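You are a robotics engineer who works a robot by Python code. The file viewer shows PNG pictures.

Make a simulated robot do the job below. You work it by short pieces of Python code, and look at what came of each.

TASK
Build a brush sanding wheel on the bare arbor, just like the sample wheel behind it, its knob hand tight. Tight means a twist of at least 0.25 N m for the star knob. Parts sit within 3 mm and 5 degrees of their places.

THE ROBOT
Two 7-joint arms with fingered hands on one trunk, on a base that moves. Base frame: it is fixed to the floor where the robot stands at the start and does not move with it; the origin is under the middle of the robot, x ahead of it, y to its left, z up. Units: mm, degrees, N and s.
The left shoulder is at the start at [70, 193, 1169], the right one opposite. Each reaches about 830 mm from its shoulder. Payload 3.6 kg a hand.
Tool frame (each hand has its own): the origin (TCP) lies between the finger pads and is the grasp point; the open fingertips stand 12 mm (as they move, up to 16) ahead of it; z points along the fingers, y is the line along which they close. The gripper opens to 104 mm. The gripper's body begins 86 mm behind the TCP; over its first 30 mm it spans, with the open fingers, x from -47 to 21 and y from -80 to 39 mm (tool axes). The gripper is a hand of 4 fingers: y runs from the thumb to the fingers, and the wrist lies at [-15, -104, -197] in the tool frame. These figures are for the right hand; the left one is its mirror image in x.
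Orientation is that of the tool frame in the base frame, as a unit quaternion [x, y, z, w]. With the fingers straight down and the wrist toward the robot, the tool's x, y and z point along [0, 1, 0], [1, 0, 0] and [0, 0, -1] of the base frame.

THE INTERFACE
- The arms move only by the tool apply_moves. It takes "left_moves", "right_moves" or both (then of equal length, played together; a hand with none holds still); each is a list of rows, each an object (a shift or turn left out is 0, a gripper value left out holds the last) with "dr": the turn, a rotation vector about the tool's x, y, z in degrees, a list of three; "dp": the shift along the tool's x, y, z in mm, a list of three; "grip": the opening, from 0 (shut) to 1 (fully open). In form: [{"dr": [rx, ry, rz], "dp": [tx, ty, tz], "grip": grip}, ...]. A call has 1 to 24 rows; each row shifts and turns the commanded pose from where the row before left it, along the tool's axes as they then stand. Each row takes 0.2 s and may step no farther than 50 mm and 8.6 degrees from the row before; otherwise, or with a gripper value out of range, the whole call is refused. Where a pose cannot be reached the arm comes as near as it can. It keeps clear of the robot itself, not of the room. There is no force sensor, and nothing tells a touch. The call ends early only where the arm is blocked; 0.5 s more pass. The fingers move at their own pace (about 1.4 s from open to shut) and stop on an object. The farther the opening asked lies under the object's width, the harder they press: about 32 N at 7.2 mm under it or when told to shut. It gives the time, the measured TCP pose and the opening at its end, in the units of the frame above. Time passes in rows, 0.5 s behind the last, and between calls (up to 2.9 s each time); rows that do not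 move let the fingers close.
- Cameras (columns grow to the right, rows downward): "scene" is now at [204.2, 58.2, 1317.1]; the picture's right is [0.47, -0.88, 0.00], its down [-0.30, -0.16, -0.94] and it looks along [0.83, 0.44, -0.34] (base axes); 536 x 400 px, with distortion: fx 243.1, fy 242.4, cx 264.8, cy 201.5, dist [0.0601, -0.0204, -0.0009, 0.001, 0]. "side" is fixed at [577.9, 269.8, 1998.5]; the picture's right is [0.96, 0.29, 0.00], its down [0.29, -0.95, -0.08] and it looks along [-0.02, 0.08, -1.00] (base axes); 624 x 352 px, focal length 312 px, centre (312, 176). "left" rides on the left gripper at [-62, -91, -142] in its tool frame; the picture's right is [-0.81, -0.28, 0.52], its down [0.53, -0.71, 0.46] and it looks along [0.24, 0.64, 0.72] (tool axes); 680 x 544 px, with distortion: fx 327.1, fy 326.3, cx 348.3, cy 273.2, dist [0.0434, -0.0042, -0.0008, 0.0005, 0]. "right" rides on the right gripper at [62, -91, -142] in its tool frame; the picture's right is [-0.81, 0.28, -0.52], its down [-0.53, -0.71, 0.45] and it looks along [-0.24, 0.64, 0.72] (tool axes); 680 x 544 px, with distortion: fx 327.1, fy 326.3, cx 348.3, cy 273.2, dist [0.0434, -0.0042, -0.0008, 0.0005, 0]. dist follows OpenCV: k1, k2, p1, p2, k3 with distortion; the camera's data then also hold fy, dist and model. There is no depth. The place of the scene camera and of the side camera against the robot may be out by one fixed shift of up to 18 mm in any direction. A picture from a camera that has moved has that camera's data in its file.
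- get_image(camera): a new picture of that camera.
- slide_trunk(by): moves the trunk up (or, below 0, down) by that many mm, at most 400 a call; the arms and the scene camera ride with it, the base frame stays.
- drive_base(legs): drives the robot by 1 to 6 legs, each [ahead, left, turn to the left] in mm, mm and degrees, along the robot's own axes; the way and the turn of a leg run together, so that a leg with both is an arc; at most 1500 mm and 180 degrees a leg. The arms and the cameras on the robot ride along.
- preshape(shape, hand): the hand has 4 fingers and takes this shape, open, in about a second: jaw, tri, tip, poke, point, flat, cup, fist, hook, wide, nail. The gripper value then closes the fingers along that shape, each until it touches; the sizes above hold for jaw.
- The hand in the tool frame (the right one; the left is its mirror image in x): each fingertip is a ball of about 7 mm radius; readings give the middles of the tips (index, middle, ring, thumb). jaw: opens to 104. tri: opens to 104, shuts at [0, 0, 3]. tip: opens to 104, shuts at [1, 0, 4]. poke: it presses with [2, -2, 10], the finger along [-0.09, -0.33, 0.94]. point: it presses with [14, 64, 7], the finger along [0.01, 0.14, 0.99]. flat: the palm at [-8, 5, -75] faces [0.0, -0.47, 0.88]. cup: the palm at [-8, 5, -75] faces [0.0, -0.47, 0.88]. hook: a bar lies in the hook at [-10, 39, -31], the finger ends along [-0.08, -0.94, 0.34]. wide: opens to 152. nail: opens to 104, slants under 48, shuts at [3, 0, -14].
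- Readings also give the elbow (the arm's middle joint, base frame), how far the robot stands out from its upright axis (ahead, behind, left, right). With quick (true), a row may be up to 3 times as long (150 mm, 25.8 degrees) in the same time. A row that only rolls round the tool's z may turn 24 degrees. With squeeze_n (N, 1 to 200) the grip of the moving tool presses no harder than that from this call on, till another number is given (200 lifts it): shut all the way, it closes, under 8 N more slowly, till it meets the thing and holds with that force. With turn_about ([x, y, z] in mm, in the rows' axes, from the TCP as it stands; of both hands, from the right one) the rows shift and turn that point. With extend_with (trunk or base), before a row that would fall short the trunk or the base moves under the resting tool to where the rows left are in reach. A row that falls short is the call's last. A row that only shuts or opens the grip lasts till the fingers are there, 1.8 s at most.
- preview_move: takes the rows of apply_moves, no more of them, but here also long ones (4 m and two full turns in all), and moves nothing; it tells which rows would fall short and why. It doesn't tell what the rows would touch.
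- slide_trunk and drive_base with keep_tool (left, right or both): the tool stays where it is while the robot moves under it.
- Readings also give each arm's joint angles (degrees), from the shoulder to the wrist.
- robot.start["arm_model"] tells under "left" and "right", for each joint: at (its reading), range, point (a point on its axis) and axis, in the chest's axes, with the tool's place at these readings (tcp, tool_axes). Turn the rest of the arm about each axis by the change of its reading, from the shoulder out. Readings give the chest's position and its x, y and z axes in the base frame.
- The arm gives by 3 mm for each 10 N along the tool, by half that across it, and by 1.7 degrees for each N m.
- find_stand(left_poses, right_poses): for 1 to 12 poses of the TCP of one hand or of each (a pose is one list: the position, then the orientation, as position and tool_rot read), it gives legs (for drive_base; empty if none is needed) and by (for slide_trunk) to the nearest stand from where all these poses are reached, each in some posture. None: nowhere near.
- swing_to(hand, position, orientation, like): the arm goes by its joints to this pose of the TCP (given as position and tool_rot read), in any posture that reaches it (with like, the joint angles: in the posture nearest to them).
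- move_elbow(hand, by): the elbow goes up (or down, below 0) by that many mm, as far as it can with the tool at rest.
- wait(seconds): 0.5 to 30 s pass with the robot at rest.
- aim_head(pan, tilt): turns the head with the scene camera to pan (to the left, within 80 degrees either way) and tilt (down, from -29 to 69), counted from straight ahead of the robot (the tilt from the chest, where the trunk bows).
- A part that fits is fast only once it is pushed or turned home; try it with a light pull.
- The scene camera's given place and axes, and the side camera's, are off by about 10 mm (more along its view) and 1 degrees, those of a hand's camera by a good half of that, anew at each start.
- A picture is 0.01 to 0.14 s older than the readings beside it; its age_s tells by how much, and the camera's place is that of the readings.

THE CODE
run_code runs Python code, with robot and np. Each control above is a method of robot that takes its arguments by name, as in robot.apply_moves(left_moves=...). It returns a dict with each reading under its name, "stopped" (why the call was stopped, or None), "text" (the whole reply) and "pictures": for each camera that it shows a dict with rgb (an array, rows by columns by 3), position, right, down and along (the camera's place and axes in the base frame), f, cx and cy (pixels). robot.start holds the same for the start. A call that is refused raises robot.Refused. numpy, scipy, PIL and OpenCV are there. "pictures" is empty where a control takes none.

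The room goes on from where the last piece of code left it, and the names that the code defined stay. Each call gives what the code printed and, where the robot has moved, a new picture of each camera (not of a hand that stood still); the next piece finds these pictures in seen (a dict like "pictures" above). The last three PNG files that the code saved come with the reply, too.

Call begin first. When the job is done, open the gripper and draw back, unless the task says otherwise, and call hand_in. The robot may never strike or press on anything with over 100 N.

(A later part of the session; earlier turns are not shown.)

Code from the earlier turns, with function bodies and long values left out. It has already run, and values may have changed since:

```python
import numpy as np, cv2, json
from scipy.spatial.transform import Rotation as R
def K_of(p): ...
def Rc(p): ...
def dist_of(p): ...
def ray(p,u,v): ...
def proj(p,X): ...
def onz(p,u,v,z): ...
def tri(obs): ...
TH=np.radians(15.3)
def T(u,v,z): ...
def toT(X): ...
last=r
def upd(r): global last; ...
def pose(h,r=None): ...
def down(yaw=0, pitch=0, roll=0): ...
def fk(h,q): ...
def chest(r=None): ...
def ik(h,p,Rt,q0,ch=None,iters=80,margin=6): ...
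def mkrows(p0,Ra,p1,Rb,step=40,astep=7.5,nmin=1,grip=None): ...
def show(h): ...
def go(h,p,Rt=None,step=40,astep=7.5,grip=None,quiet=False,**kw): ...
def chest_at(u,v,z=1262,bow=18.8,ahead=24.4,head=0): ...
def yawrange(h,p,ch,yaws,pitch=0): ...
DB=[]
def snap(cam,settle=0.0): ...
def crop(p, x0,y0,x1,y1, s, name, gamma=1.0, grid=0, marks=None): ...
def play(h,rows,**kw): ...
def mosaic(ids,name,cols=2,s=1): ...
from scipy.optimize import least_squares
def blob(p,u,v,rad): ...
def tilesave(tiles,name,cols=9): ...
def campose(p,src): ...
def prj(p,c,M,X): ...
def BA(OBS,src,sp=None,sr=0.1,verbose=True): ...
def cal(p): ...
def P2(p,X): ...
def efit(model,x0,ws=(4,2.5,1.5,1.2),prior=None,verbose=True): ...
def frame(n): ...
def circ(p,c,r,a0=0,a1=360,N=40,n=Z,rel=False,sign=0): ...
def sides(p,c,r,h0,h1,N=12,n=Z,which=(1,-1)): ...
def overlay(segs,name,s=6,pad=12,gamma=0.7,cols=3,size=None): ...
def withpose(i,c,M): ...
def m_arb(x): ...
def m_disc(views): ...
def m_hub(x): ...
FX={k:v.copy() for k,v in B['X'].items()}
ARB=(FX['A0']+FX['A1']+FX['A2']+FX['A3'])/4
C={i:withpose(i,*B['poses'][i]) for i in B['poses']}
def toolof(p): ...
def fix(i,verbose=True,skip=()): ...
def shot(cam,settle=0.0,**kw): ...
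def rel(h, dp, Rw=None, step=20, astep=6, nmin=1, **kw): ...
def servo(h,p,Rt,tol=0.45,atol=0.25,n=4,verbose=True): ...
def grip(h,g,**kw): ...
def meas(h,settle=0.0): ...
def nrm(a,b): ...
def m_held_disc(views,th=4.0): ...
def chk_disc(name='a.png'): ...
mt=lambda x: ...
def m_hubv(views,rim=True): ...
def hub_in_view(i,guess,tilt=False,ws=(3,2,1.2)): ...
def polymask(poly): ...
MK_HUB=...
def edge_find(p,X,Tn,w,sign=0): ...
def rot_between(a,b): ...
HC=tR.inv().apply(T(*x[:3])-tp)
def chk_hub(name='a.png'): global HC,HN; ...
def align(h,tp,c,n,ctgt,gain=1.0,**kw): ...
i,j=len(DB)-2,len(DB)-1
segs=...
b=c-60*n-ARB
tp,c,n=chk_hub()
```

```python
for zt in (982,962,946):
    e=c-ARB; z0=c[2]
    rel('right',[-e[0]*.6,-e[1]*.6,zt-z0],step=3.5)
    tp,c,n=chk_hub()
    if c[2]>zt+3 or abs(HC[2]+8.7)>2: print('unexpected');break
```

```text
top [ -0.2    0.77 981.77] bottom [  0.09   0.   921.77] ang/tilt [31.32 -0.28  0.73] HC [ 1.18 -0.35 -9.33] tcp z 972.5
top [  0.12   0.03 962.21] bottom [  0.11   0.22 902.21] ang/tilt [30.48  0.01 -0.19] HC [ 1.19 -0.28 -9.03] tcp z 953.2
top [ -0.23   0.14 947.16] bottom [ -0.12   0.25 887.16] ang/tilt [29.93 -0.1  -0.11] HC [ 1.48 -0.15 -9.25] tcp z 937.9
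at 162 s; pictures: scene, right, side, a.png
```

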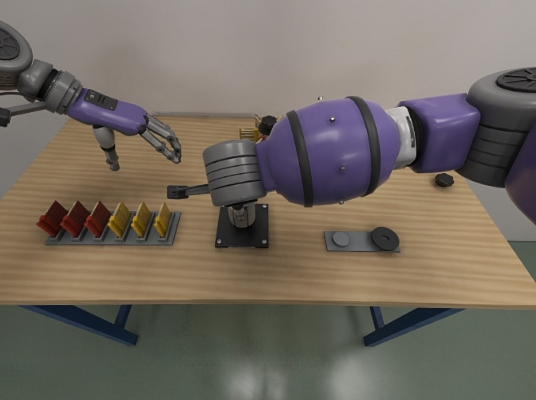

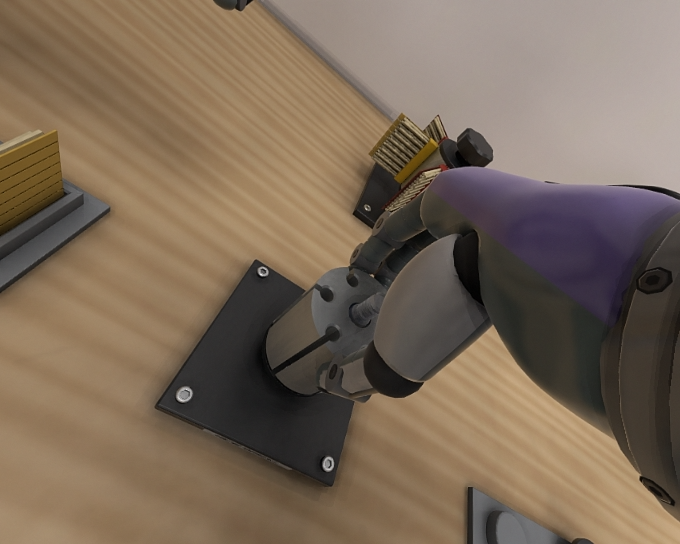

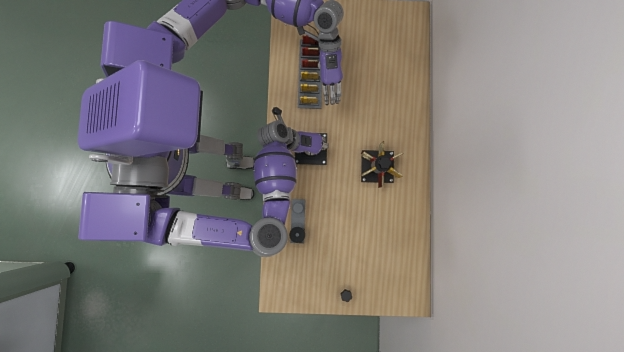

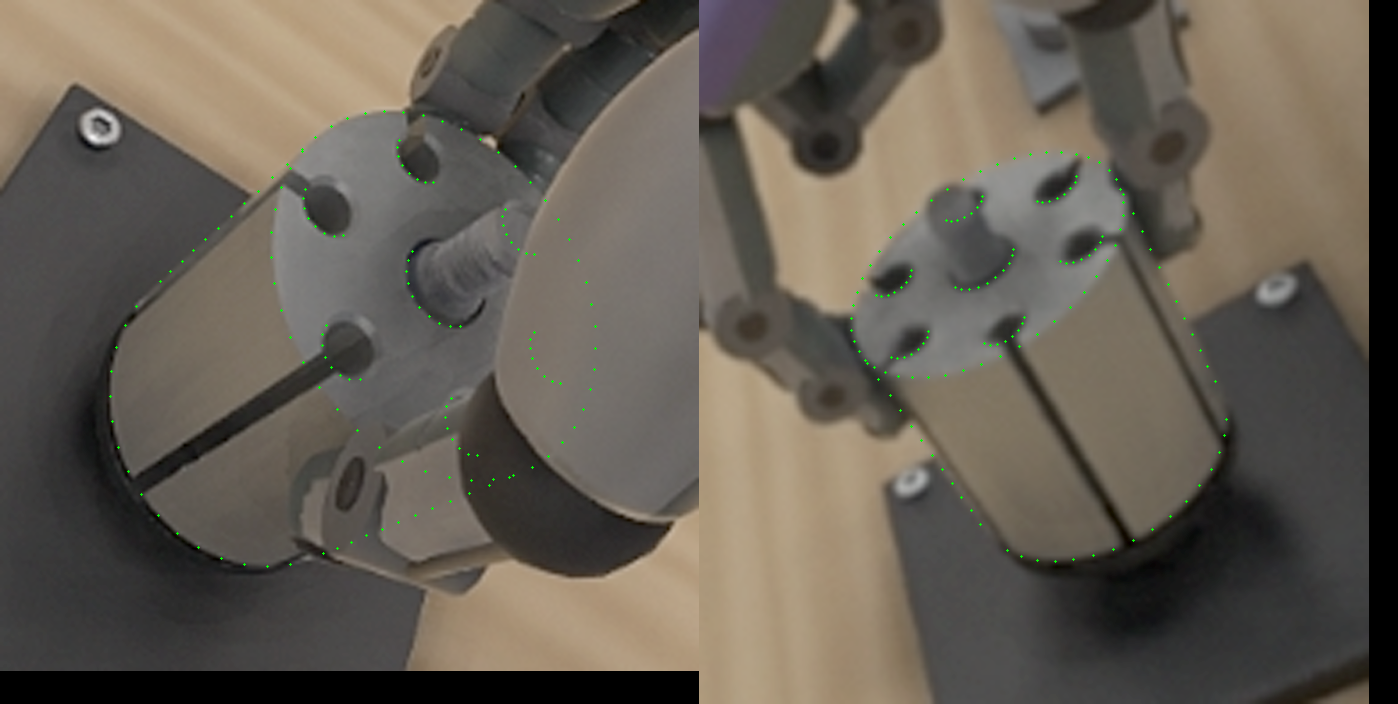

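```python
rel('right',[0,0,-5],step=1.5)
tp,c,n=chk_hub()
grip('right',0.74)
rel('right',[0,0,70],step=12)
go('right',T(590,190,1010),down(20),step=20)
i=shot('right',0.6);j=shot('left')
x=efit(m_hubv([i,j]),[621,316.6,943.3,30,0,0],ws=(2.5,1.5,1.2))
overlay(m_hubv([i,j])(x),'a.png',size=700,pad=30)
```

```text
top [  0.22   0.36 943.86] bottom [  0.2    0.37 883.86] ang/tilt [28.68  0.02 -0.01] HC [ 1.5  -0.76 -8.82] tcp z 935.1
  gap 78.2 [[9.9, 45.4, 3.9], [-8.2, 46.3, 3.7], [-25.1, -7.0, -54.8], [0.4, -47.3, 2.5]]
right T [ 593.15  190.74 1009.  ] yaw 20.4 z [0.003, 0.006, -1.0] gap 77.1 q [108.4, 47.1, -100.5, 132.2, -133.6, 68.7, -105.4] t 168.7
   err [ 3.15  0.74 -1.  ] 0.57 deg
fix 103 right ['A3'] [-0.12  0.27  0.04  0.04  0.02  0.02] res 0.04
fix 104 left ['A0', 'A1'] [ 0.15  0.27  0.18  0.02 -0.03  0.05] res 0.25
fit [621.02 316.78 943.52  28.96   0.14  -0.15] n 276 mad 0.19
at 169 s; pictures: scene, right, side, a.png
```

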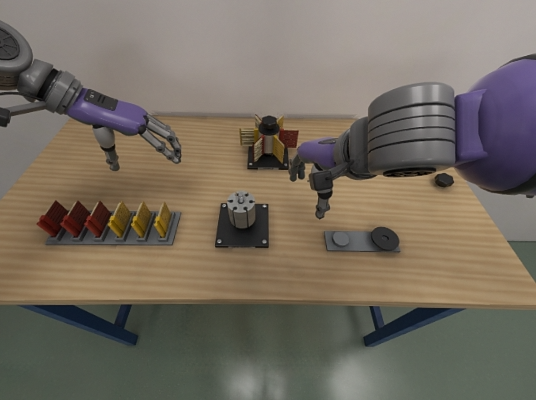

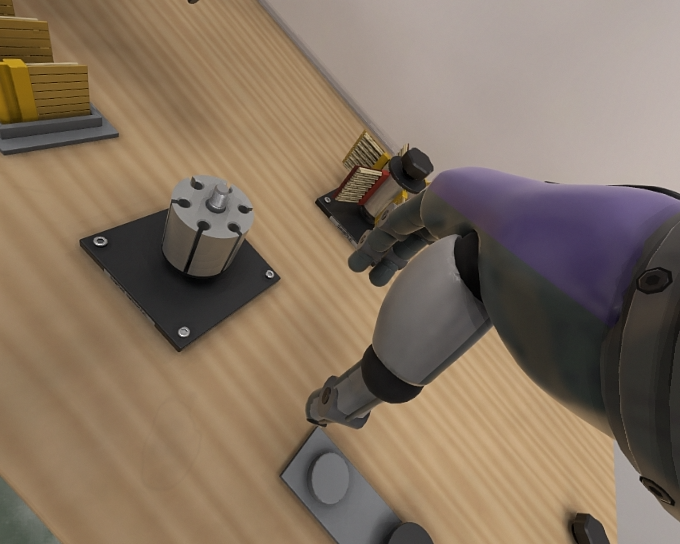

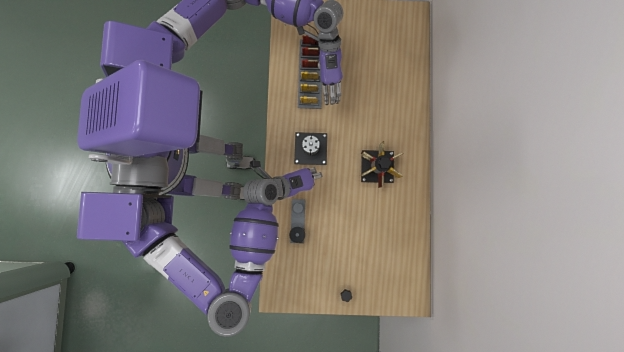

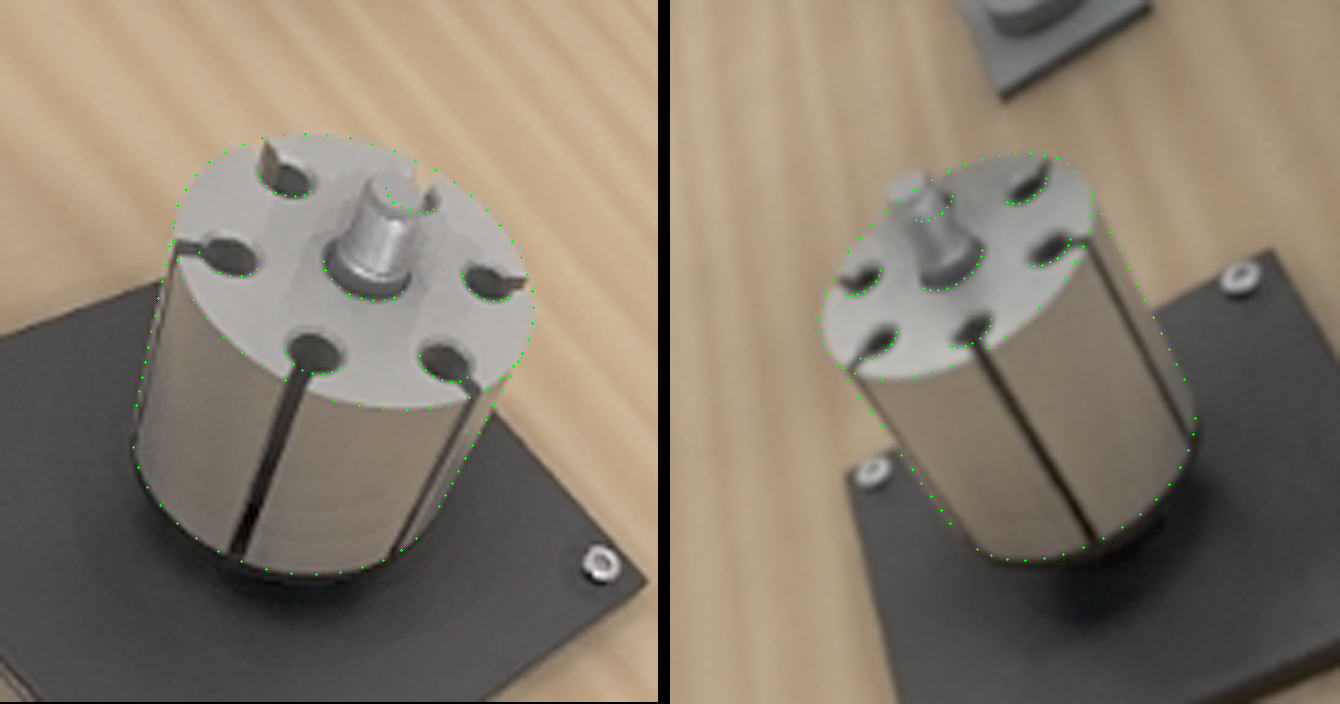

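```python
crop(C[104],435,320,665,544,5,'a.png',0.7,grid=20)
crop(C[103],0,0,130,160,6,'b.png',0.7,grid=20)
crop(C[26],110,390,340,544,5,'c.png',0.7,grid=20)
```

```text
at 169 s; pictures: a.png, b.png, c.png
```

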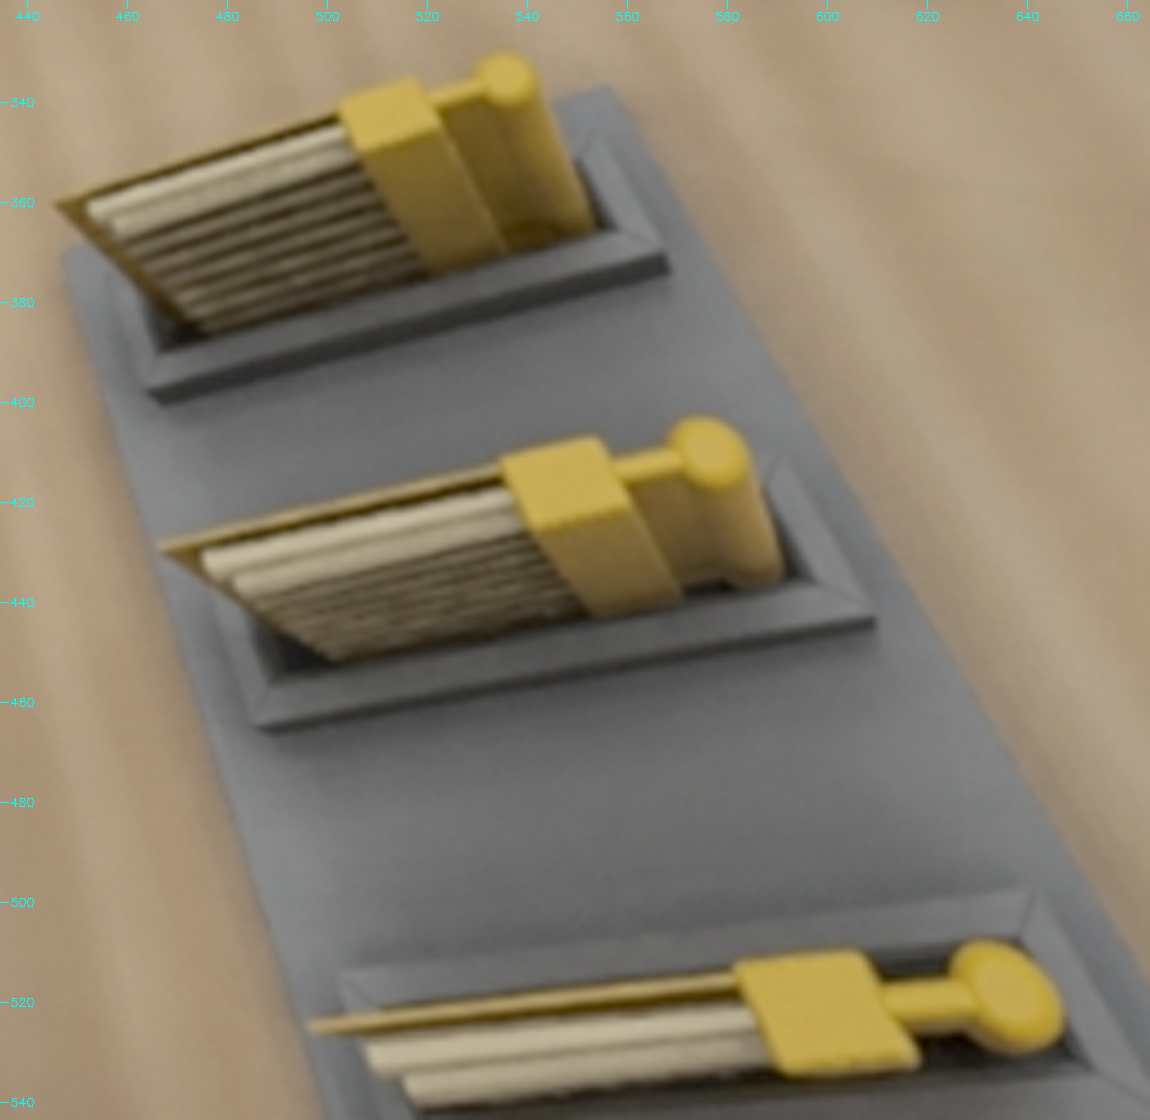

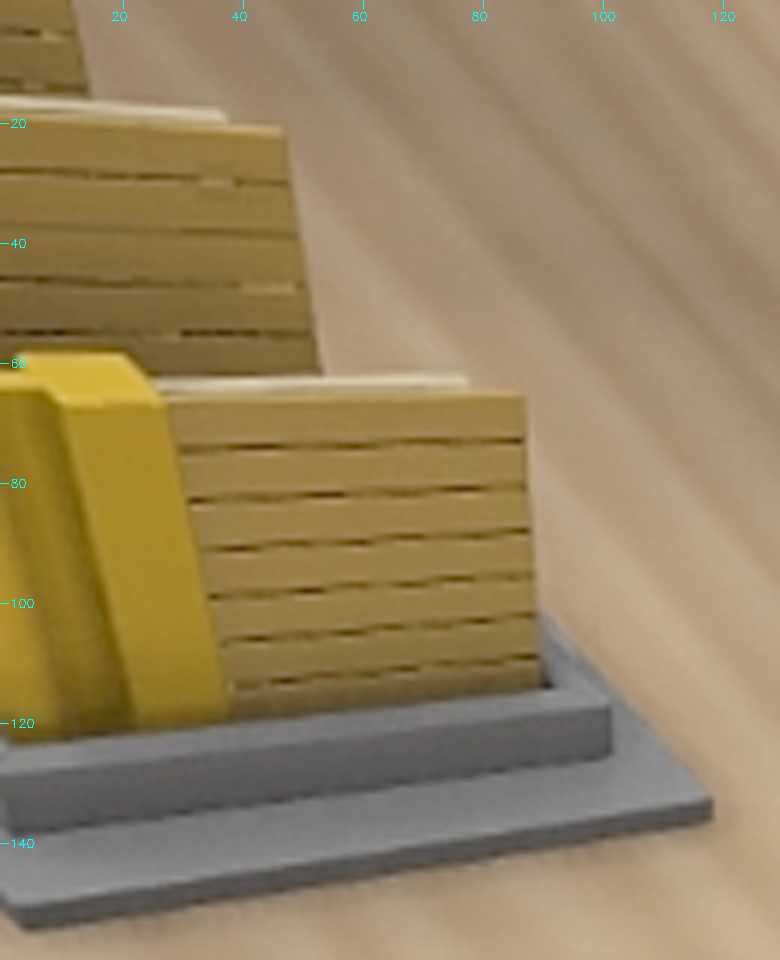

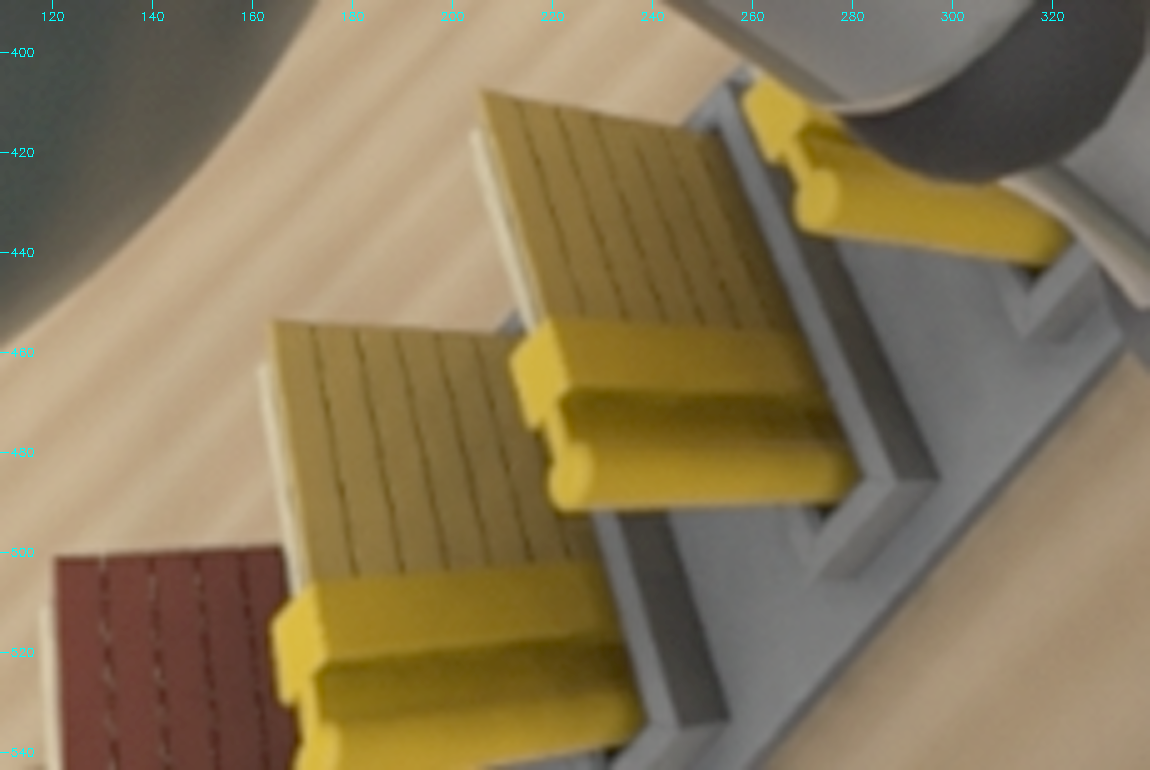

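```python
C[20]=cal(20)
b2,e=tri([(C[20],638.8,313.2),(C[104],576,410),(C[26],223.5,484.5)]);print('bead2',toT(b2),e)
q,e=tri([(C[20],572,247),(C[104],466.5,429),(C[26],206,407.5),(C[103],47.3,20.5)]);print('paper',toT(q-b2),e)
zt=b2[2]
for uv in [(534.6,410.6),(554.5,406.8),(560.5,420.5),(541,425),(576,403),(577,417),(558,411),(559,416),(475,432),(481,437)]: print(uv,toT(onz(C[104],*uv,zt)-b2))
print('bead1',toT(onz(C[104],535.8,335.3,zt)),toT(onz(C[104],445.5,360,zt)))
for uv,uw in [((638.8,313.2),(572,247)),((564,348),(512,280)),((498,379.5),(458,308.5)),((439.5,407.5),(409.5,335.5))]: print(toT(onz(C[20],*uv,zt)),toT(onz(C[20],*uw,zt)))
print(toT(onz(C[20],365,361.5,zt)))
print('rack plate corner',toT(tri([(C[103],118,132.5),(C[8],187.5,99),(C[104],447.5,371),(C[7],88.5,196)])[0]))
print('pocket top corner',toT(tri([(C[103],101.3,117),(C[8],172.7,80)])[0]),toT(tri([(C[104],487.5,464),(C[20],554.5,279.5)])[0]))
```

```text
bead2 [579.51 537.29 914.32] [0.8, 0.6, 0.3]
paper [60.07 -2.71 -0.71] [1.1, 1.0, 0.2, 1.3]
(534.6, 410.6) [18.93 -4.63  0.  ]
(554.5, 406.8) [ 8.68 -4.34  0.  ]
(560.5, 420.5) [9.05 2.75 0.  ]
(541, 425) [18.99  2.99  0.  ]
(576, 403) [-1.79 -3.92  0.  ]
(577, 417) [1.03 2.67 0.  ]
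(558, 411) [ 8.04 -1.96  0.  ]
(559, 416) [8.72 0.51 0.  ]
(475, 432) [54.66 -0.46  0.  ]
(481, 437) [52.19  2.76  0.  ]
bead1 [579.53 491.15 914.32] [638.6  488.96 914.32]
[579.3  538.08 914.32] [638.44 535.8  914.32]
[579.01 583.66 914.32] [638.15 581.6  914.32]
[578.57 629.6  914.32] [638.96 627.01 914.32]
[578.41 675.13 914.32] [638.82 672.6  914.32]
[637.82 718.51 914.32]
rack plate corner [654.38 471.94 853.96]
pocket top corner [645.94 482.2  865.48] [643.13 547.41 867.01]
at 169 s; pictures: none, as the robot has not moved
```

```python
ch=chest();q=last['left_joint angles']
for k in (0,3,5):
    for z in (904,1020):
        s=ik('left',T(615.5,491.3+46*k,z),down(-89.5),q,ch);print(k,z,s[0].round(0),'err %.1f margin %.0f'%(s[1],s[2]),toT(s[3]).round(0))
for a in (-30,0,30,90):
    for z in (933,1005):
        s=ik('left',ARB+T(57*np.cos(np.radians(a)),57*np.sin(np.radians(a)),z),down(a-90),q,ch);print('slot',a,z,s[0].round(0),'err %.1f margin %.0f'%(s[1],s[2]),toT(s[3]).round(0))
def blob2(p,X,uv,rad):
    x0,y0=int(round(uv[0]))-rad,int(round(uv[1]))-rad
    im=p['rgb'][max(y0,0):y0+2*rad+1,max(x0,0):x0+2*rad+1].astype(np.float32); x0=max(x0,0);y0=max(y0,0)
    s=6; im=cv2.resize(im,None,fx=s,fy=s,interpolation=cv2.INTER_CUBIC)
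    g=im[...,2]-1.2*np.clip(im[...,0]-im[...,2]-8,0,None)
    bg=np.percentile(im[...,2],25); m=(g>bg+32).astype(np.uint8)
    m=cv2.morphologyEx(m,cv2.MORPH_CLOSE,np.ones((9,9),np.uint8))
    n,lab,st,ce=cv2.connectedComponentsWithStats(m)
    if n<2: return None
    k=1+np.argmax(st[1:,4]); pts=np.argwhere(lab==k)[:,::-1].astype(np.int32)
    hull=cv2.convexHull(pts);M=cv2.moments(hull)
    if M['m00']==0: return None
    b=np.array([x0+(M['m10']/M['m00']+.5)/s-.5,y0+(M['m01']/M['m00']+.5)/s-.5])
    # back-project the hull to the screw's top plane: should be a circle of about 4.5 mm
    hp=cv2.approxPolyDP(hull,0.5,True)[:,0,:]; hp=(hp+.5)/s-.5+[x0,y0]
    dense=np.vstack([np.linspace(hp[q],hp[(q+1)%len(hp)],3,endpoint=False) for q in range(len(hp))])
    W=np.array([onz(p,u,v,X[2]) for u,v in dense]); c=onz(p,*b,X[2]); rr=np.linalg.norm(W-c,axis=1)
    return b,rr.min(),rr.max()
def fix(i,verbose=True,skip=()):
    p=cal(i);ob=[];inf=[]
    for k,X in FX.items():
        if k in skip: continue
        Xc=(X-p['position'])@np.array([p['right'],p['down'],p['along']]).T
        if Xc[2]<50: continue
        uv=P2(p,X)[0]
        if not(0<uv[0]<680 and 0<uv[1]<544): continue
        ring=P2(p,circ(p,X,4.7,N=16)[1]); rad=int(np.abs(ring-uv).max()+4)
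        if ring.min()<1 or ring[:,0].max()>678 or ring[:,1].max()>542: continue
        r=blob2(p,X,uv,rad)
        if r is None: continue
        b,r0,r1=r; inf.append((k,round(r0,1),round(r1,1)))
        if np.linalg.norm(b-uv)>3 or r0<3.7 or r1>(5.8 if k[0]=='A' else 6.5): continue
        ob.append((k,b))
    c0=p['position'];M0=np.array([p['right'],p['down'],p['along']]).T
    def f(x):
        M=R.from_rotvec(x[3:],degrees=True).as_matrix()@M0
        return np.concatenate([(prj(p,c0+x[:3],M,FX[k])[0]-b)/0.15 for k,b in ob]+[x/np.array([.45,.45,.45,.08,.08,.08])])
    s=least_squares(f,np.zeros(6),loss='soft_l1',f_scale=2.0)
    C[i]=withpose(i,c0+s.x[:3],R.from_rotvec(s.x[3:],degrees=True).as_matrix()@M0);C[i]['used']=[k for k,b in ob]
    if verbose: print('fix',i,DB[i]['cam'],[k for k,b in ob],s.x,'res',np.abs(s.fun[:-6]*0.15).max().round(2) if ob else None,inf if verbose>1 else '')
    return C[i]
for i in (103,104,76,62,58,25): fix(i,2)
```

```text
0 904 [ 63.  57. -54.  90. 102. -71. -70.] err 0.0 margin 44 [ 361.  699. 1132.]
0 1020 [ 80.  62. -58.  97. 110. -78. -61.] err 0.0 margin 37 [ 368.  716. 1188.]
3 904 [ 62.  62. -48.  70. 108. -83. -93.] err 0.0 margin 32 [ 345.  715. 1148.]
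3 1020 [ 81.  69. -58.  78. 116. -89. -83.] err 0.0 margin 26 [ 340.  734. 1206.]
5 904 [  72.   58.  -52.   43.  108.  -94. -112.] err 0.0 margin 21 [ 374.  703. 1158.]
5 1020 [  89.   67.  -65.   54.  116.  -99. -100.] err 0.0 margin 16 [ 358.  727. 1218.]
slot -30 933 [ 86.  20. -71.  63. 103. -84. -83.] err 0.0 margin 31 [ 496.  533. 1146.]
slot -30 1005 [ 93.  23. -72.  68. 108. -87. -77.] err 0.0 margin 28 [ 505.  545. 1184.]
slot 0 933 [ 78.  32. -64.  81.  92. -69. -53.] err 0.0 margin 46 [ 461.  594. 1125.]
slot 0 1005 [ 87.  34. -65.  85.  97. -73. -47.] err 0.0 margin 42 [ 472.  604. 1164.]
slot 30 933 [ 75.  43. -67.  99.  74. -56. -12.] err 0.0 margin 45 [ 425.  646. 1130.]
slot 30 1005 [ 85.  45. -67. 103.  80. -62.  -8.] err 0.0 margin 41 [ 436.  654. 1168.]
slot 90 933 [ 76.  47. -78. 124.  29. -82.  77.] err 0.0 margin 20 [ 415.  660. 1135.]
slot 90 1005 [ 95.  49. -86. 129.  43. -84.  81.] err 0.0 margin 15 [ 436.  667. 1204.]
fix 103 right ['A0', 'A2', 'A3', 'S0'] [-0.62 -0.07  0.83  0.05 -0.05  0.07] res 0.14 [('A0', np.float64(4.3), np.float64(4.7)), ('A1', np.float64(5.5), np.float64(13.2)), ('A2', np.float64(4.2), np.float64(4.9)), ('A3', np.float64(4.2), np.float64(4.7)), ('S0', np.float64(4.3), np.float64(5.3))]
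fix 104 left ['A0', 'A1', 'A2', 'A3'] [ 0.04  0.75  0.63 -0.01 -0.02  0.04] res 0.21 [('A0', np.float64(4.4), np.float64(5.1)), ('A1', np.float64(4.5), np.float64(5.2)), ('A2', np.float64(4.5), np.float64(5.7)), ('A3', np.float64(4.4), np.float64(5.5)), ('S0', np.float64(7.7), np.float64(20.1))]
fix 76 right ['A0', 'A1', 'A2', 'A3', 'S0'] [ 0.84 -0.22 -0.67  0.01 -0.03 -0.05] res 0.12 [('A0', np.float64(4.1), np.float64(4.5)), ('A1', np.float64(4.3), np.float64(4.8)), ('A2', np.float64(4.4), np.float64(4.8)), ('A3', np.float64(4.2), np.float64(4.5)), ('S0', np.float64(3.9), np.float64(5.6))]
fix 62 right ['A0', 'A1', 'A3', 'S0'] [ 0.12 -0.07 -0.66  0.03 -0.02 -0.  ] res 0.19 [('A0', np.float64(4.2), np.float64(4.6)), ('A1', np.float64(4.3), np.float64(4.8)), ('A2', np.float64(1.2), np.float64(4.0)), ('A3', np.float64(4.2), np.float64(4.6)), ('S0', np.float64(4.1), np.float64(5.2))]
fix 58 right ['A2', 'S3'] [ 0.7   0.03 -0.17 -0.01 -0.04  0.07] res 0.13 [('A2', np.float64(4.4), np.float64(5.1)), ('S3', np.float64(3.8), np.float64(5.9))]
fix 25 left ['A0', 'A1', 'A2', 'A3', 'S0', 'S3'] [-0.19  0.2   0.24  0.04  0.04  0.02] res 0.29 [('A0', np.float64(4.4), np.float64(5.1)), ('A1', np.float64(4.4), np.float64(5.2)), ('A2', np.float64(4.4), np.float64(5.0)), ('A3', np.float64(4.2), np.float64(4.8)), ('S0', np.float64(4.0), np.float64(5.8)), ('S3', np.float64(3.8), np.float64(5.7))]
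at 169 s; pictures: none, as the robot has not moved
```

```python
upd(robot.preshape(shape='tri',hand='left'))
grip('left',0.20)
go('left',T(615.5,491.6,985),down(-89.5),step=15)
i1=shot('left',0.5)
go('left',T(615.5,491.6,940),down(-89.5),step=10)
i2=shot('left',0.5)
go('right',T(580,240,990),down(50),step=20)
j=shot('right',0.5)
print(last['left_fingertips'])
```

```text
gap 21.7 [[-8.4, 15.8, 4.3], [9.0, 15.5, 2.9], [25.0, -7.5, -55.3], [-2.0, -15.8, 2.1]]
left T [616.22 490.69 988.1 ] yaw -89.7 z [-0.002, 0.002, -1.0] gap 20.5 q [81.4, 62.7, -66.2, 95.7, 110.6, -72.5, -64.3] t 173.4
   err [ 0.72 -0.91  3.1 ] 0.24 deg
fix 105 left ['A0', 'A3'] [ 0.3  -0.07  0.08 -0.01 -0.04  0.03] res 0.05 
left T [615.27 490.64 939.8 ] yaw -89.6 z [0.002, 0.002, -1.0] gap 20.5 q [78.2, 61.7, -69.7, 93.3, 109.9, -67.1, -68.7] t 175.2
   err [-0.23 -0.96 -0.2 ] 0.17 deg
fix 106 left ['A0', 'A3'] [ 0.15 -0.47  0.16 -0.02 -0.01  0.02] res 0.15 
right T [578.67 237.83 991.2 ] yaw 49.9 z [0.005, -0.003, -1.0] gap 77.1 q [110.2, 43.0, -104.9, 126.2, -124.3, 49.3, -133.9] t 177.0
   err [-1.33 -2.17  1.2 ] 0.36 deg
fix 107 right ['A0', 'A2', 'A3'] [-0.37  0.38 -0.21  0.05  0.09 -0.02] res 0.08 
[[-9.0, 17.7, 3.8], [9.6, 17.1, 4.3], [25.2, -6.9, -54.7], [0.3, -18.7, 3.3]]
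at 177 s; pictures: scene, right, left, side
```

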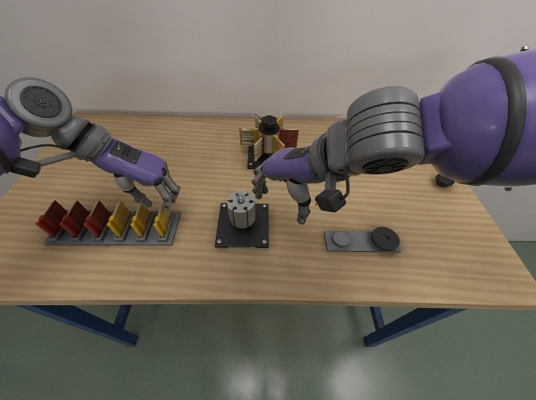

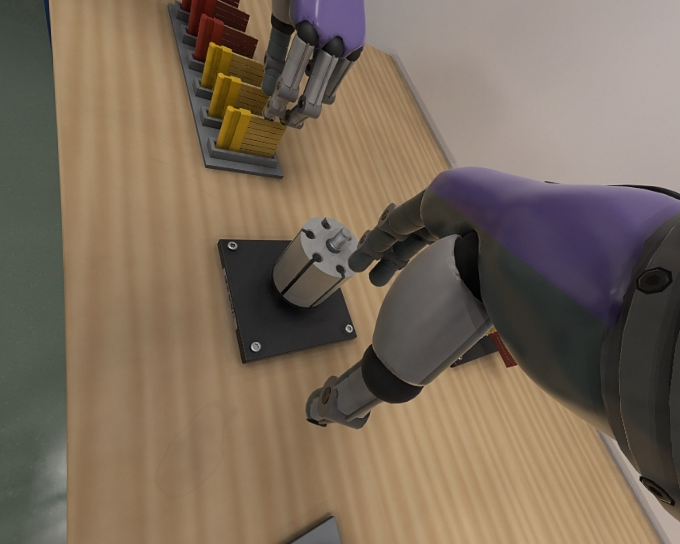

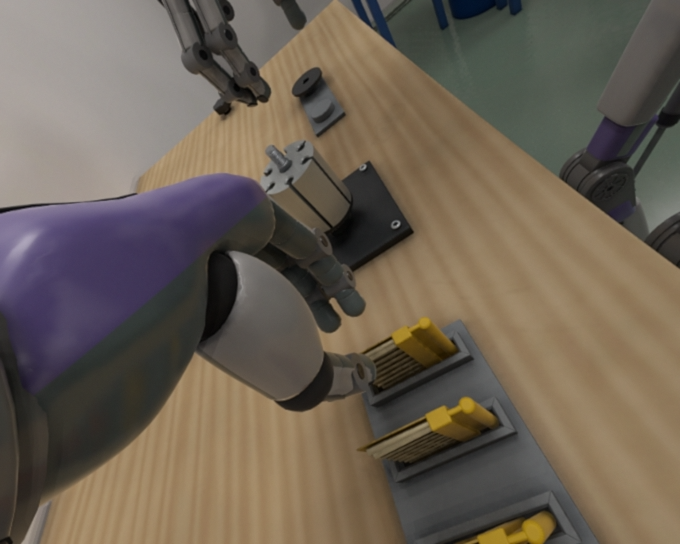

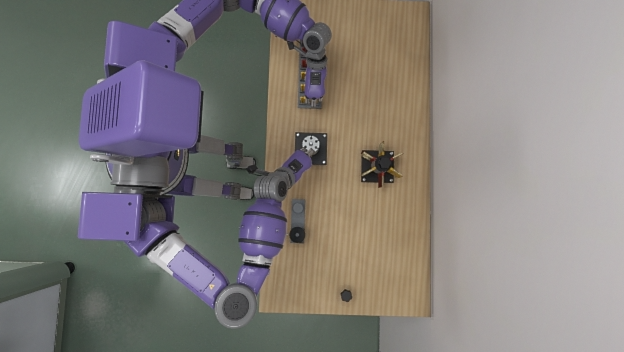

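```python
SH=dict(rb=3.5,s1=9.0,s2=19.0,hb=3.8,hn=1.2,s3=59.5,tp=-2.6,dz=0.5,H=60.0)
def sframe(x):
    # x: u,v,z of the bead's top centre, azimuth, lean about the radial axis, pitch about the lateral axis
    Rs=R.from_euler('z',np.degrees(TH)+x[3],degrees=True)*R.from_euler('x',x[4],degrees=True)*R.from_euler('y',x[5],degrees=True)
    return T(*x[:3]),Rs
def sparams(c,Rs):
    e=(R.from_euler('z',-TH)*Rs).as_euler('ZXY',degrees=True); return np.r_[toT(c),e]
def hit_box(Pl,cam,lo,hi):
    d=cam-Pl; t1=(np.array(lo)-Pl)/(d+1e-12); t2=(np.array(hi)-Pl)/(d+1e-12)
    tn=np.minimum(t1,t2).max(1); tf=np.maximum(t1,t2).min(1); return (tf>np.maximum(tn,0))
def hit_cyl(Pl,cam,c,r,z0,z1):
    d=cam-Pl;o=Pl-np.r_[c,0];a=(d[:,:2]**2).sum(1);b=(o[:,:2]*d[:,:2]).sum(1);cc=(o[:,:2]**2).sum(1)-r*r;D=b*b-a*cc;sq=np.sqrt(np.clip(D,0,None))
    t0,t1=(-b-sq)/a,(-b+sq)/a;ta=(z0-Pl[:,2])/d[:,2];tb=(z1-Pl[:,2])/d[:,2]
    return (D>0)&(np.minimum(t1,np.maximum(ta,tb))>np.maximum(np.maximum(t0,np.minimum(ta,tb)),0))
def strip_edges(cam,sh):
    rb,s1,s2,hb,hn,s3,tp,dz,H=[sh[k] for k in('rb','s1','s2','hb','hn','s3','tp','dz','H')]
    Pl=[];Tl=[]
    def line(a,b,N):
        a=np.array(a,float);b=np.array(b,float);f=(np.arange(N)+1)/(N+1);Pl.append(a+f[:,None]*(b-a));Tl.append(np.tile((b-a)/np.linalg.norm(b-a),(N,1)))
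    def arc(z,r,a0,a1,N):
        t=np.linspace(a0,a1,N);Pl.append(np.stack([r*np.cos(t),r*np.sin(t),np.full(N,z)],1));Tl.append(np.stack([-np.sin(t),np.cos(t),0*t],1))
    t0=np.arctan2(cam[1],cam[0]);dt=np.arccos(rb/np.hypot(cam[0],cam[1]))
    for sg in(1,-1):
        t=t0+sg*dt;line([rb*np.cos(t),rb*np.sin(t),-1],[rb*np.cos(t),rb*np.sin(t),-H+1],20)
    arc(-0.3,rb-0.15,t0+1.7,t0+2*np.pi-1.7,9);arc(-H+0.3,rb-0.15,t0-1.4,t0+1.4,9)
    for sg in(1,-1):
        line([s1,sg*hb,0],[s2,sg*hb,0],6);line([s1,sg*hb,-H],[s2,sg*hb,-H],6)
        line([s2,sg*hb,0],[s2,sg*hb,-H],16);line([s1,sg*hb,0],[s1,sg*hb,-H],12)
        line([rb,sg*hn,0],[s1,sg*hn,0],3);line([rb,sg*hn,-H],[s1,sg*hn,-H],3)
        line([s1,sg*hn,0],[s1,sg*hb,0],1)
    line([s2,-hb,0],[s2,hb,0],4)
    line([s2+1,tp,-dz],[s3,tp,-dz],14);line([s3,tp,-dz],[s3,tp,-H+dz],14);line([s2+1,tp,-H+dz],[s3,tp,-H+dz],14)
    return np.vstack(Pl),np.vstack(Tl)
def strip_vis(Pl,cam,sh):
    e=0.15;H=sh['H']
    occ=hit_box(Pl,cam,[sh['s1']+e,-sh['hb']+e,-H+e],[sh['s2']-e,sh['hb']-e,-e])|hit_box(Pl,cam,[2,-sh['hn']+e,-H+e],[sh['s1']+1,sh['hn']-e,-e])
    occ|=hit_box(Pl,cam,[sh['s2']-1,sh['tp']+e,-H+1.5],[55,3.4,-1.5])|hit_cyl(Pl,cam,[0,0],sh['rb']-0.3,-H+0.5,-0.5)
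    occ|=hit_box(Pl,cam,[sh['s2']-1,sh['tp']-0.1,-H+sh['dz']+e],[sh['s3']-e,sh['tp']+0.1,-sh['dz']-e])
    return ~occ
def strip_model(views,x0,zmin=-1e9,hub=False,shape=False,sh0=None):
    sh0=sh0 or SH;keys=['rb','s1','s2','hb','s3','tp','dz']; vis={}
    c,Rs=sframe(x0)
    for i in views:
        cam=Rs.inv().apply(C[i]['position']-c);Pl,Tl=strip_edges(cam,sh0);W=c+Rs.apply(Pl)
        v=strip_vis(Pl,cam,sh0)&(W[:,2]>zmin)
        if hub: v&=~hit_cyl(W,C[i]['position'],ARB[:2],29.5,879,944.0)&~hit_cyl(W,C[i]['position'],ARB[:2],6.5,940,965.5)
        uv=P2(C[i],W);v&=(uv[:,0]>3)&(uv[:,0]<676)&(uv[:,1]>3)&(uv[:,1]<540)
        if C[i].get('mask') is not None: v&=C[i]['mask'][np.clip(uv[:,1].astype(int),0,543),np.clip(uv[:,0].astype(int),0,679)]==0
        vis[i]=v
    def m(x):
        sh=dict(sh0)
        if shape: sh.update(zip(keys,x[6:]))
        c,Rs=sframe(x);out=[]
        for i in views:
            if vis[i].sum()<2: continue
            Pl,Tl=strip_edges(Rs.inv().apply(C[i]['position']-c),sh);out.append((C[i],c+Rs.apply(Pl[vis[i]]),Rs.apply(Tl[vis[i]])))
        return out
    return m
for i in (8,9,10,62,76): fix(i,False)
x0=np.r_[579.5,491.4,914.2,0.5,0,0,[SH[k] for k in ['rb','s1','s2','hb','s3','tp','dz']]]
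vs=[8,9,10,21,104,105,107,103]
m=strip_model(vs,x0,zmin=875,shape=True)
x=efit(m,x0,ws=(1.5,1.2,1.0));overlay(m(x),'a.png',size=450,cols=4)
```

```text
fit [579.63 491.27 914.43  -0.27   0.15   0.07   3.18   9.56  19.91   3.84  60.46  -2.38   0.78] n 681 mad 0.24
at 177 s; pictures: a.png
```

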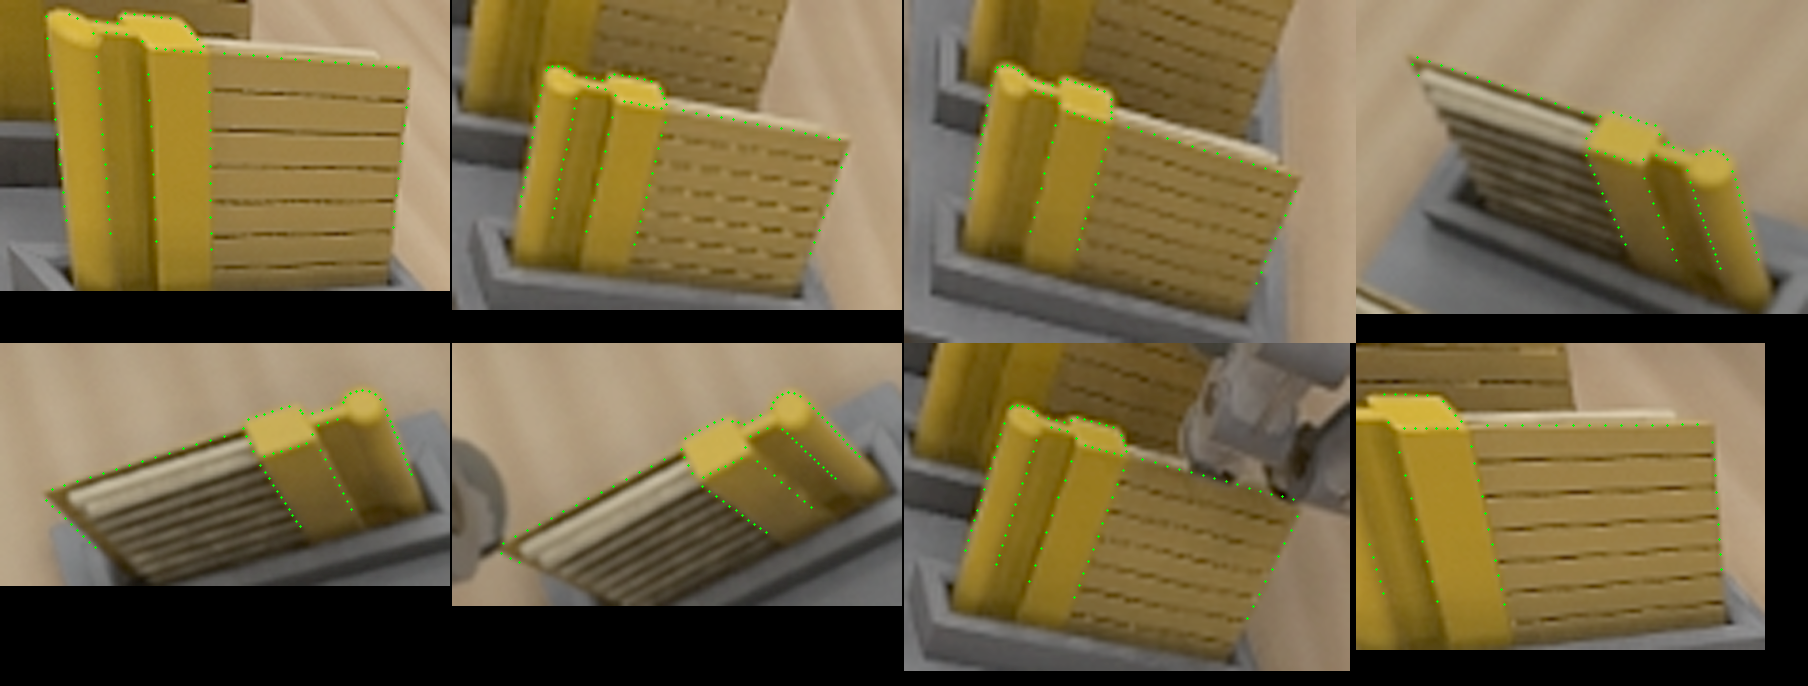

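```python
SH.update(rb=3.25,s1=9.5,s2=19.8,hb=3.85,s3=60.3,tp=-2.5,dz=0.7)
crop(DB[106],280,220,480,420,5,'a.png',0.7,grid=20)
MK_L=polymask([(0,150),(270,170),(335,225),(358,270),(370,305),(362,320),(345,335),(368,350),(380,368),(372,388),(335,405),(290,415),(0,544)])
S0=T(579.6,491.3,914.4)
tp,tR=toolof(C[106])
G=S0+T(36,0,-10)
rel('left',G+[0,0,20]-tp,down(-90)*tR.inv(),step=6)
i=shot('left',0.5);C[i]['mask']=MK_L;tp,tR=toolof(C[i]);print(toT(G-tp))
d=G-tp
rel('left',d,step=5)
i=shot('left',0.5);C[i]['mask']=MK_L;tp,tR=toolof(C[i]);print(toT(G-tp))
j=shot('right')
m=strip_model([i,j],[579.6,491.3,914.4,0,0,0],zmin=875);x=efit(m,[579.6,491.3,914.4,0,0,0],ws=(2,1.2));overlay(m(x),'b.png',size=700,pad=40)
```

```text
fix 108 left ['A0', 'A3'] [ 0.52 -0.68  0.36 -0.04 -0.05  0.03] res 0.17 
[  0.94   0.06 -21.23]
fix 109 left ['A0'] [-0.93  0.05 -0.34  0.04  0.09 -0.08] res 0.07 
[ 1.59  0.84 -0.08]
fix 110 right ['A0', 'A2', 'A3'] [-0.36  0.29 -0.11  0.05  0.09 -0.03] res 0.06 
fit [579.68 491.29 914.55  -1.34   0.4    0.  ] n 132 mad 0.29
at 181 s; pictures: scene, left, side, a.png, b.png
```

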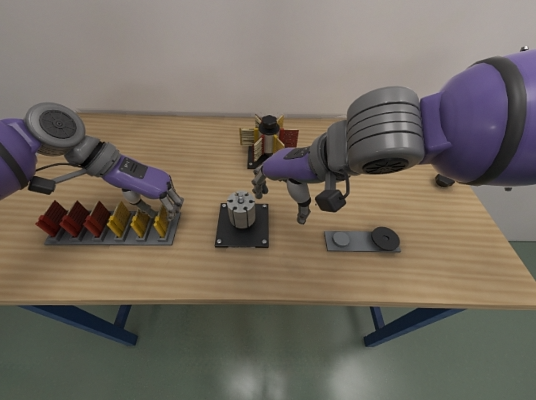

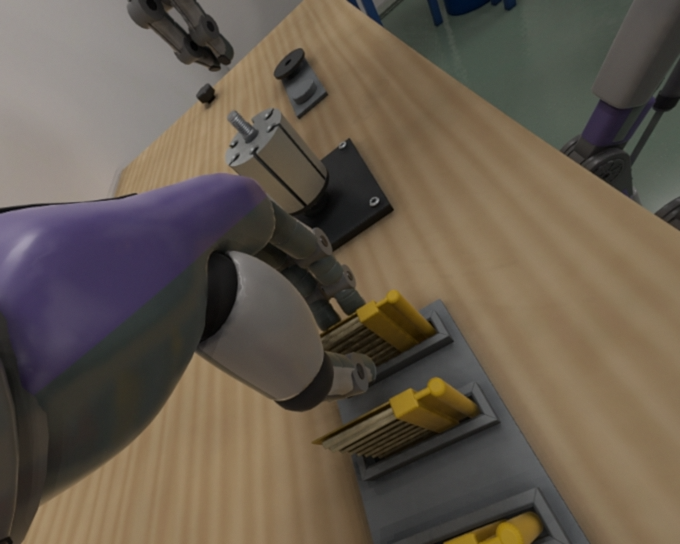

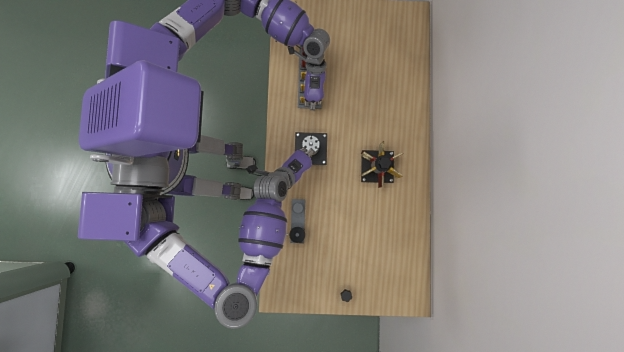

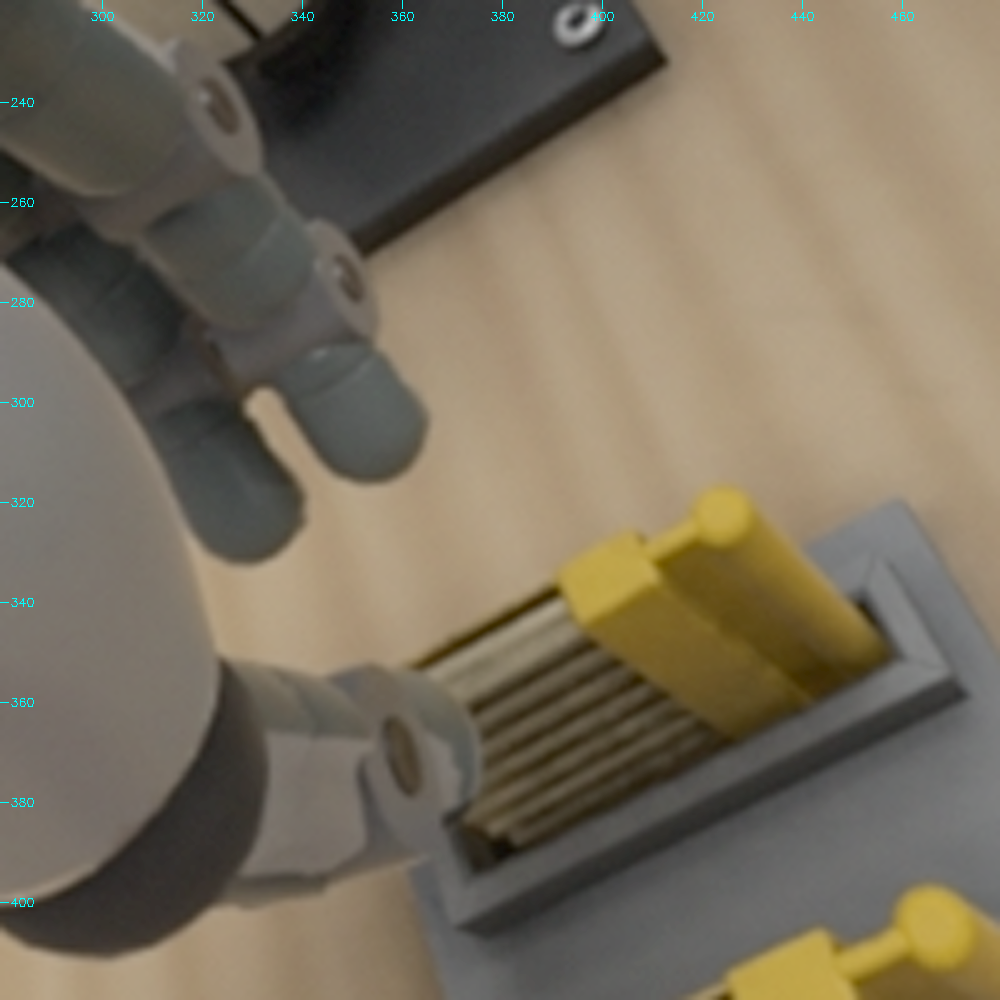

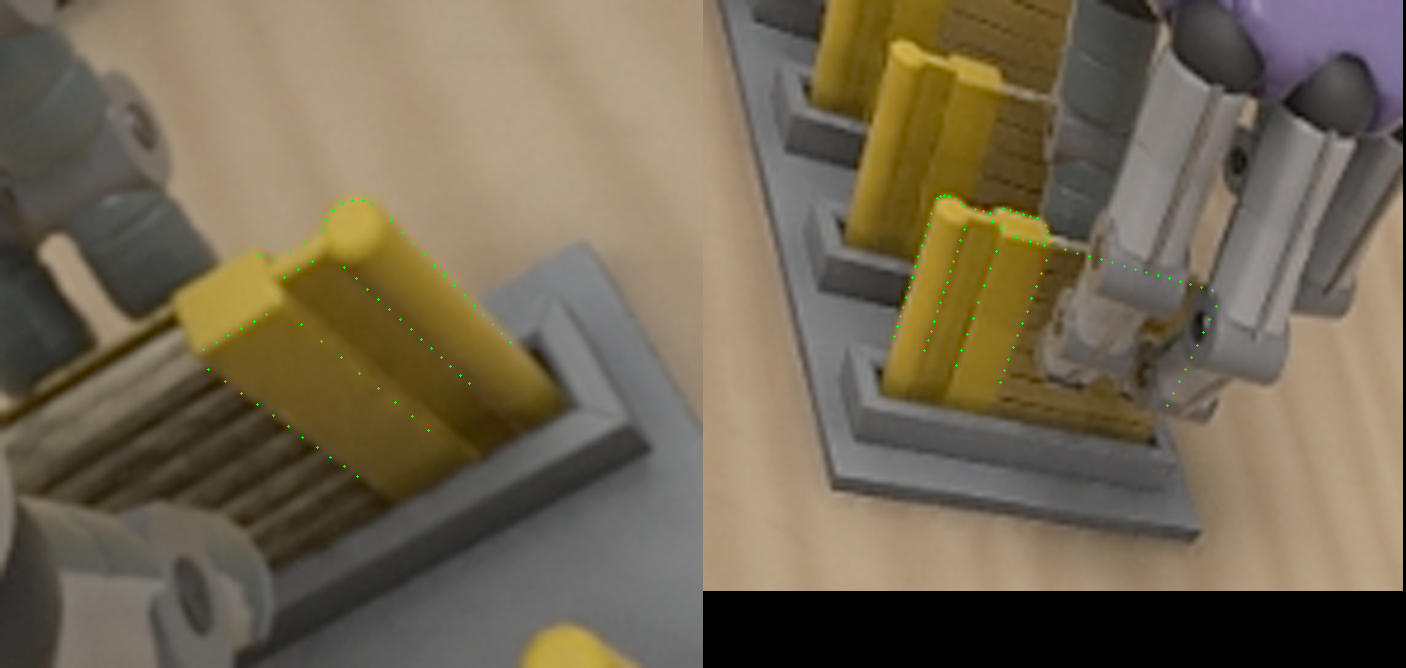

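```python
rel('left',T(1.0,0.8,0))
grip('left',0.0,squeeze_n=18)
i=shot('left',1.0);print(last['left_fingertips'],last['left_finger_gap'])
MK_L=polymask([(0,150),(270,170),(335,225),(358,270),(352,305),(352,322),(362,335),(370,352),(362,380),(335,405),(290,415),(0,544)])
C[i]['mask']=MK_L;j=shot('right');tp,tR=toolof(C[i])
m=strip_model([i,j],[579.6,491.3,914.4,0,0,0],zmin=875);x=efit(m,[579.6,491.3,914.4,0,0,0],ws=(3,2,1.2));overlay(m(x),'b.png',size=700,pad=40)
crop(DB[i],280,220,480,420,5,'a.png',0.7,grid=20)
```

```text
gap 2.7 [[-8.1, 9.2, 3.6], [8.4, 6.5, 4.1], [25.3, -7.1, -60.0], [0.0, -9.1, 3.0]]
fix 111 left ['A0'] [-0.18 -0.12  0.06 -0.02  0.01 -0.02] res 0.02 
[[-8.1, 9.2, 3.6], [8.4, 6.5, 4.1], [25.0, -4.7, -65.3], [0.0, -9.1, 3.0]] 2.1
fix 112 right ['A0', 'A2', 'A3'] [-0.38  0.31 -0.18  0.05  0.1  -0.03] res 0.1 
fit [579.86 491.35 914.14   1.42   0.64  -1.1 ] n 140 mad 0.24
at 184 s; pictures: scene, left, side, b.png, a.png
```

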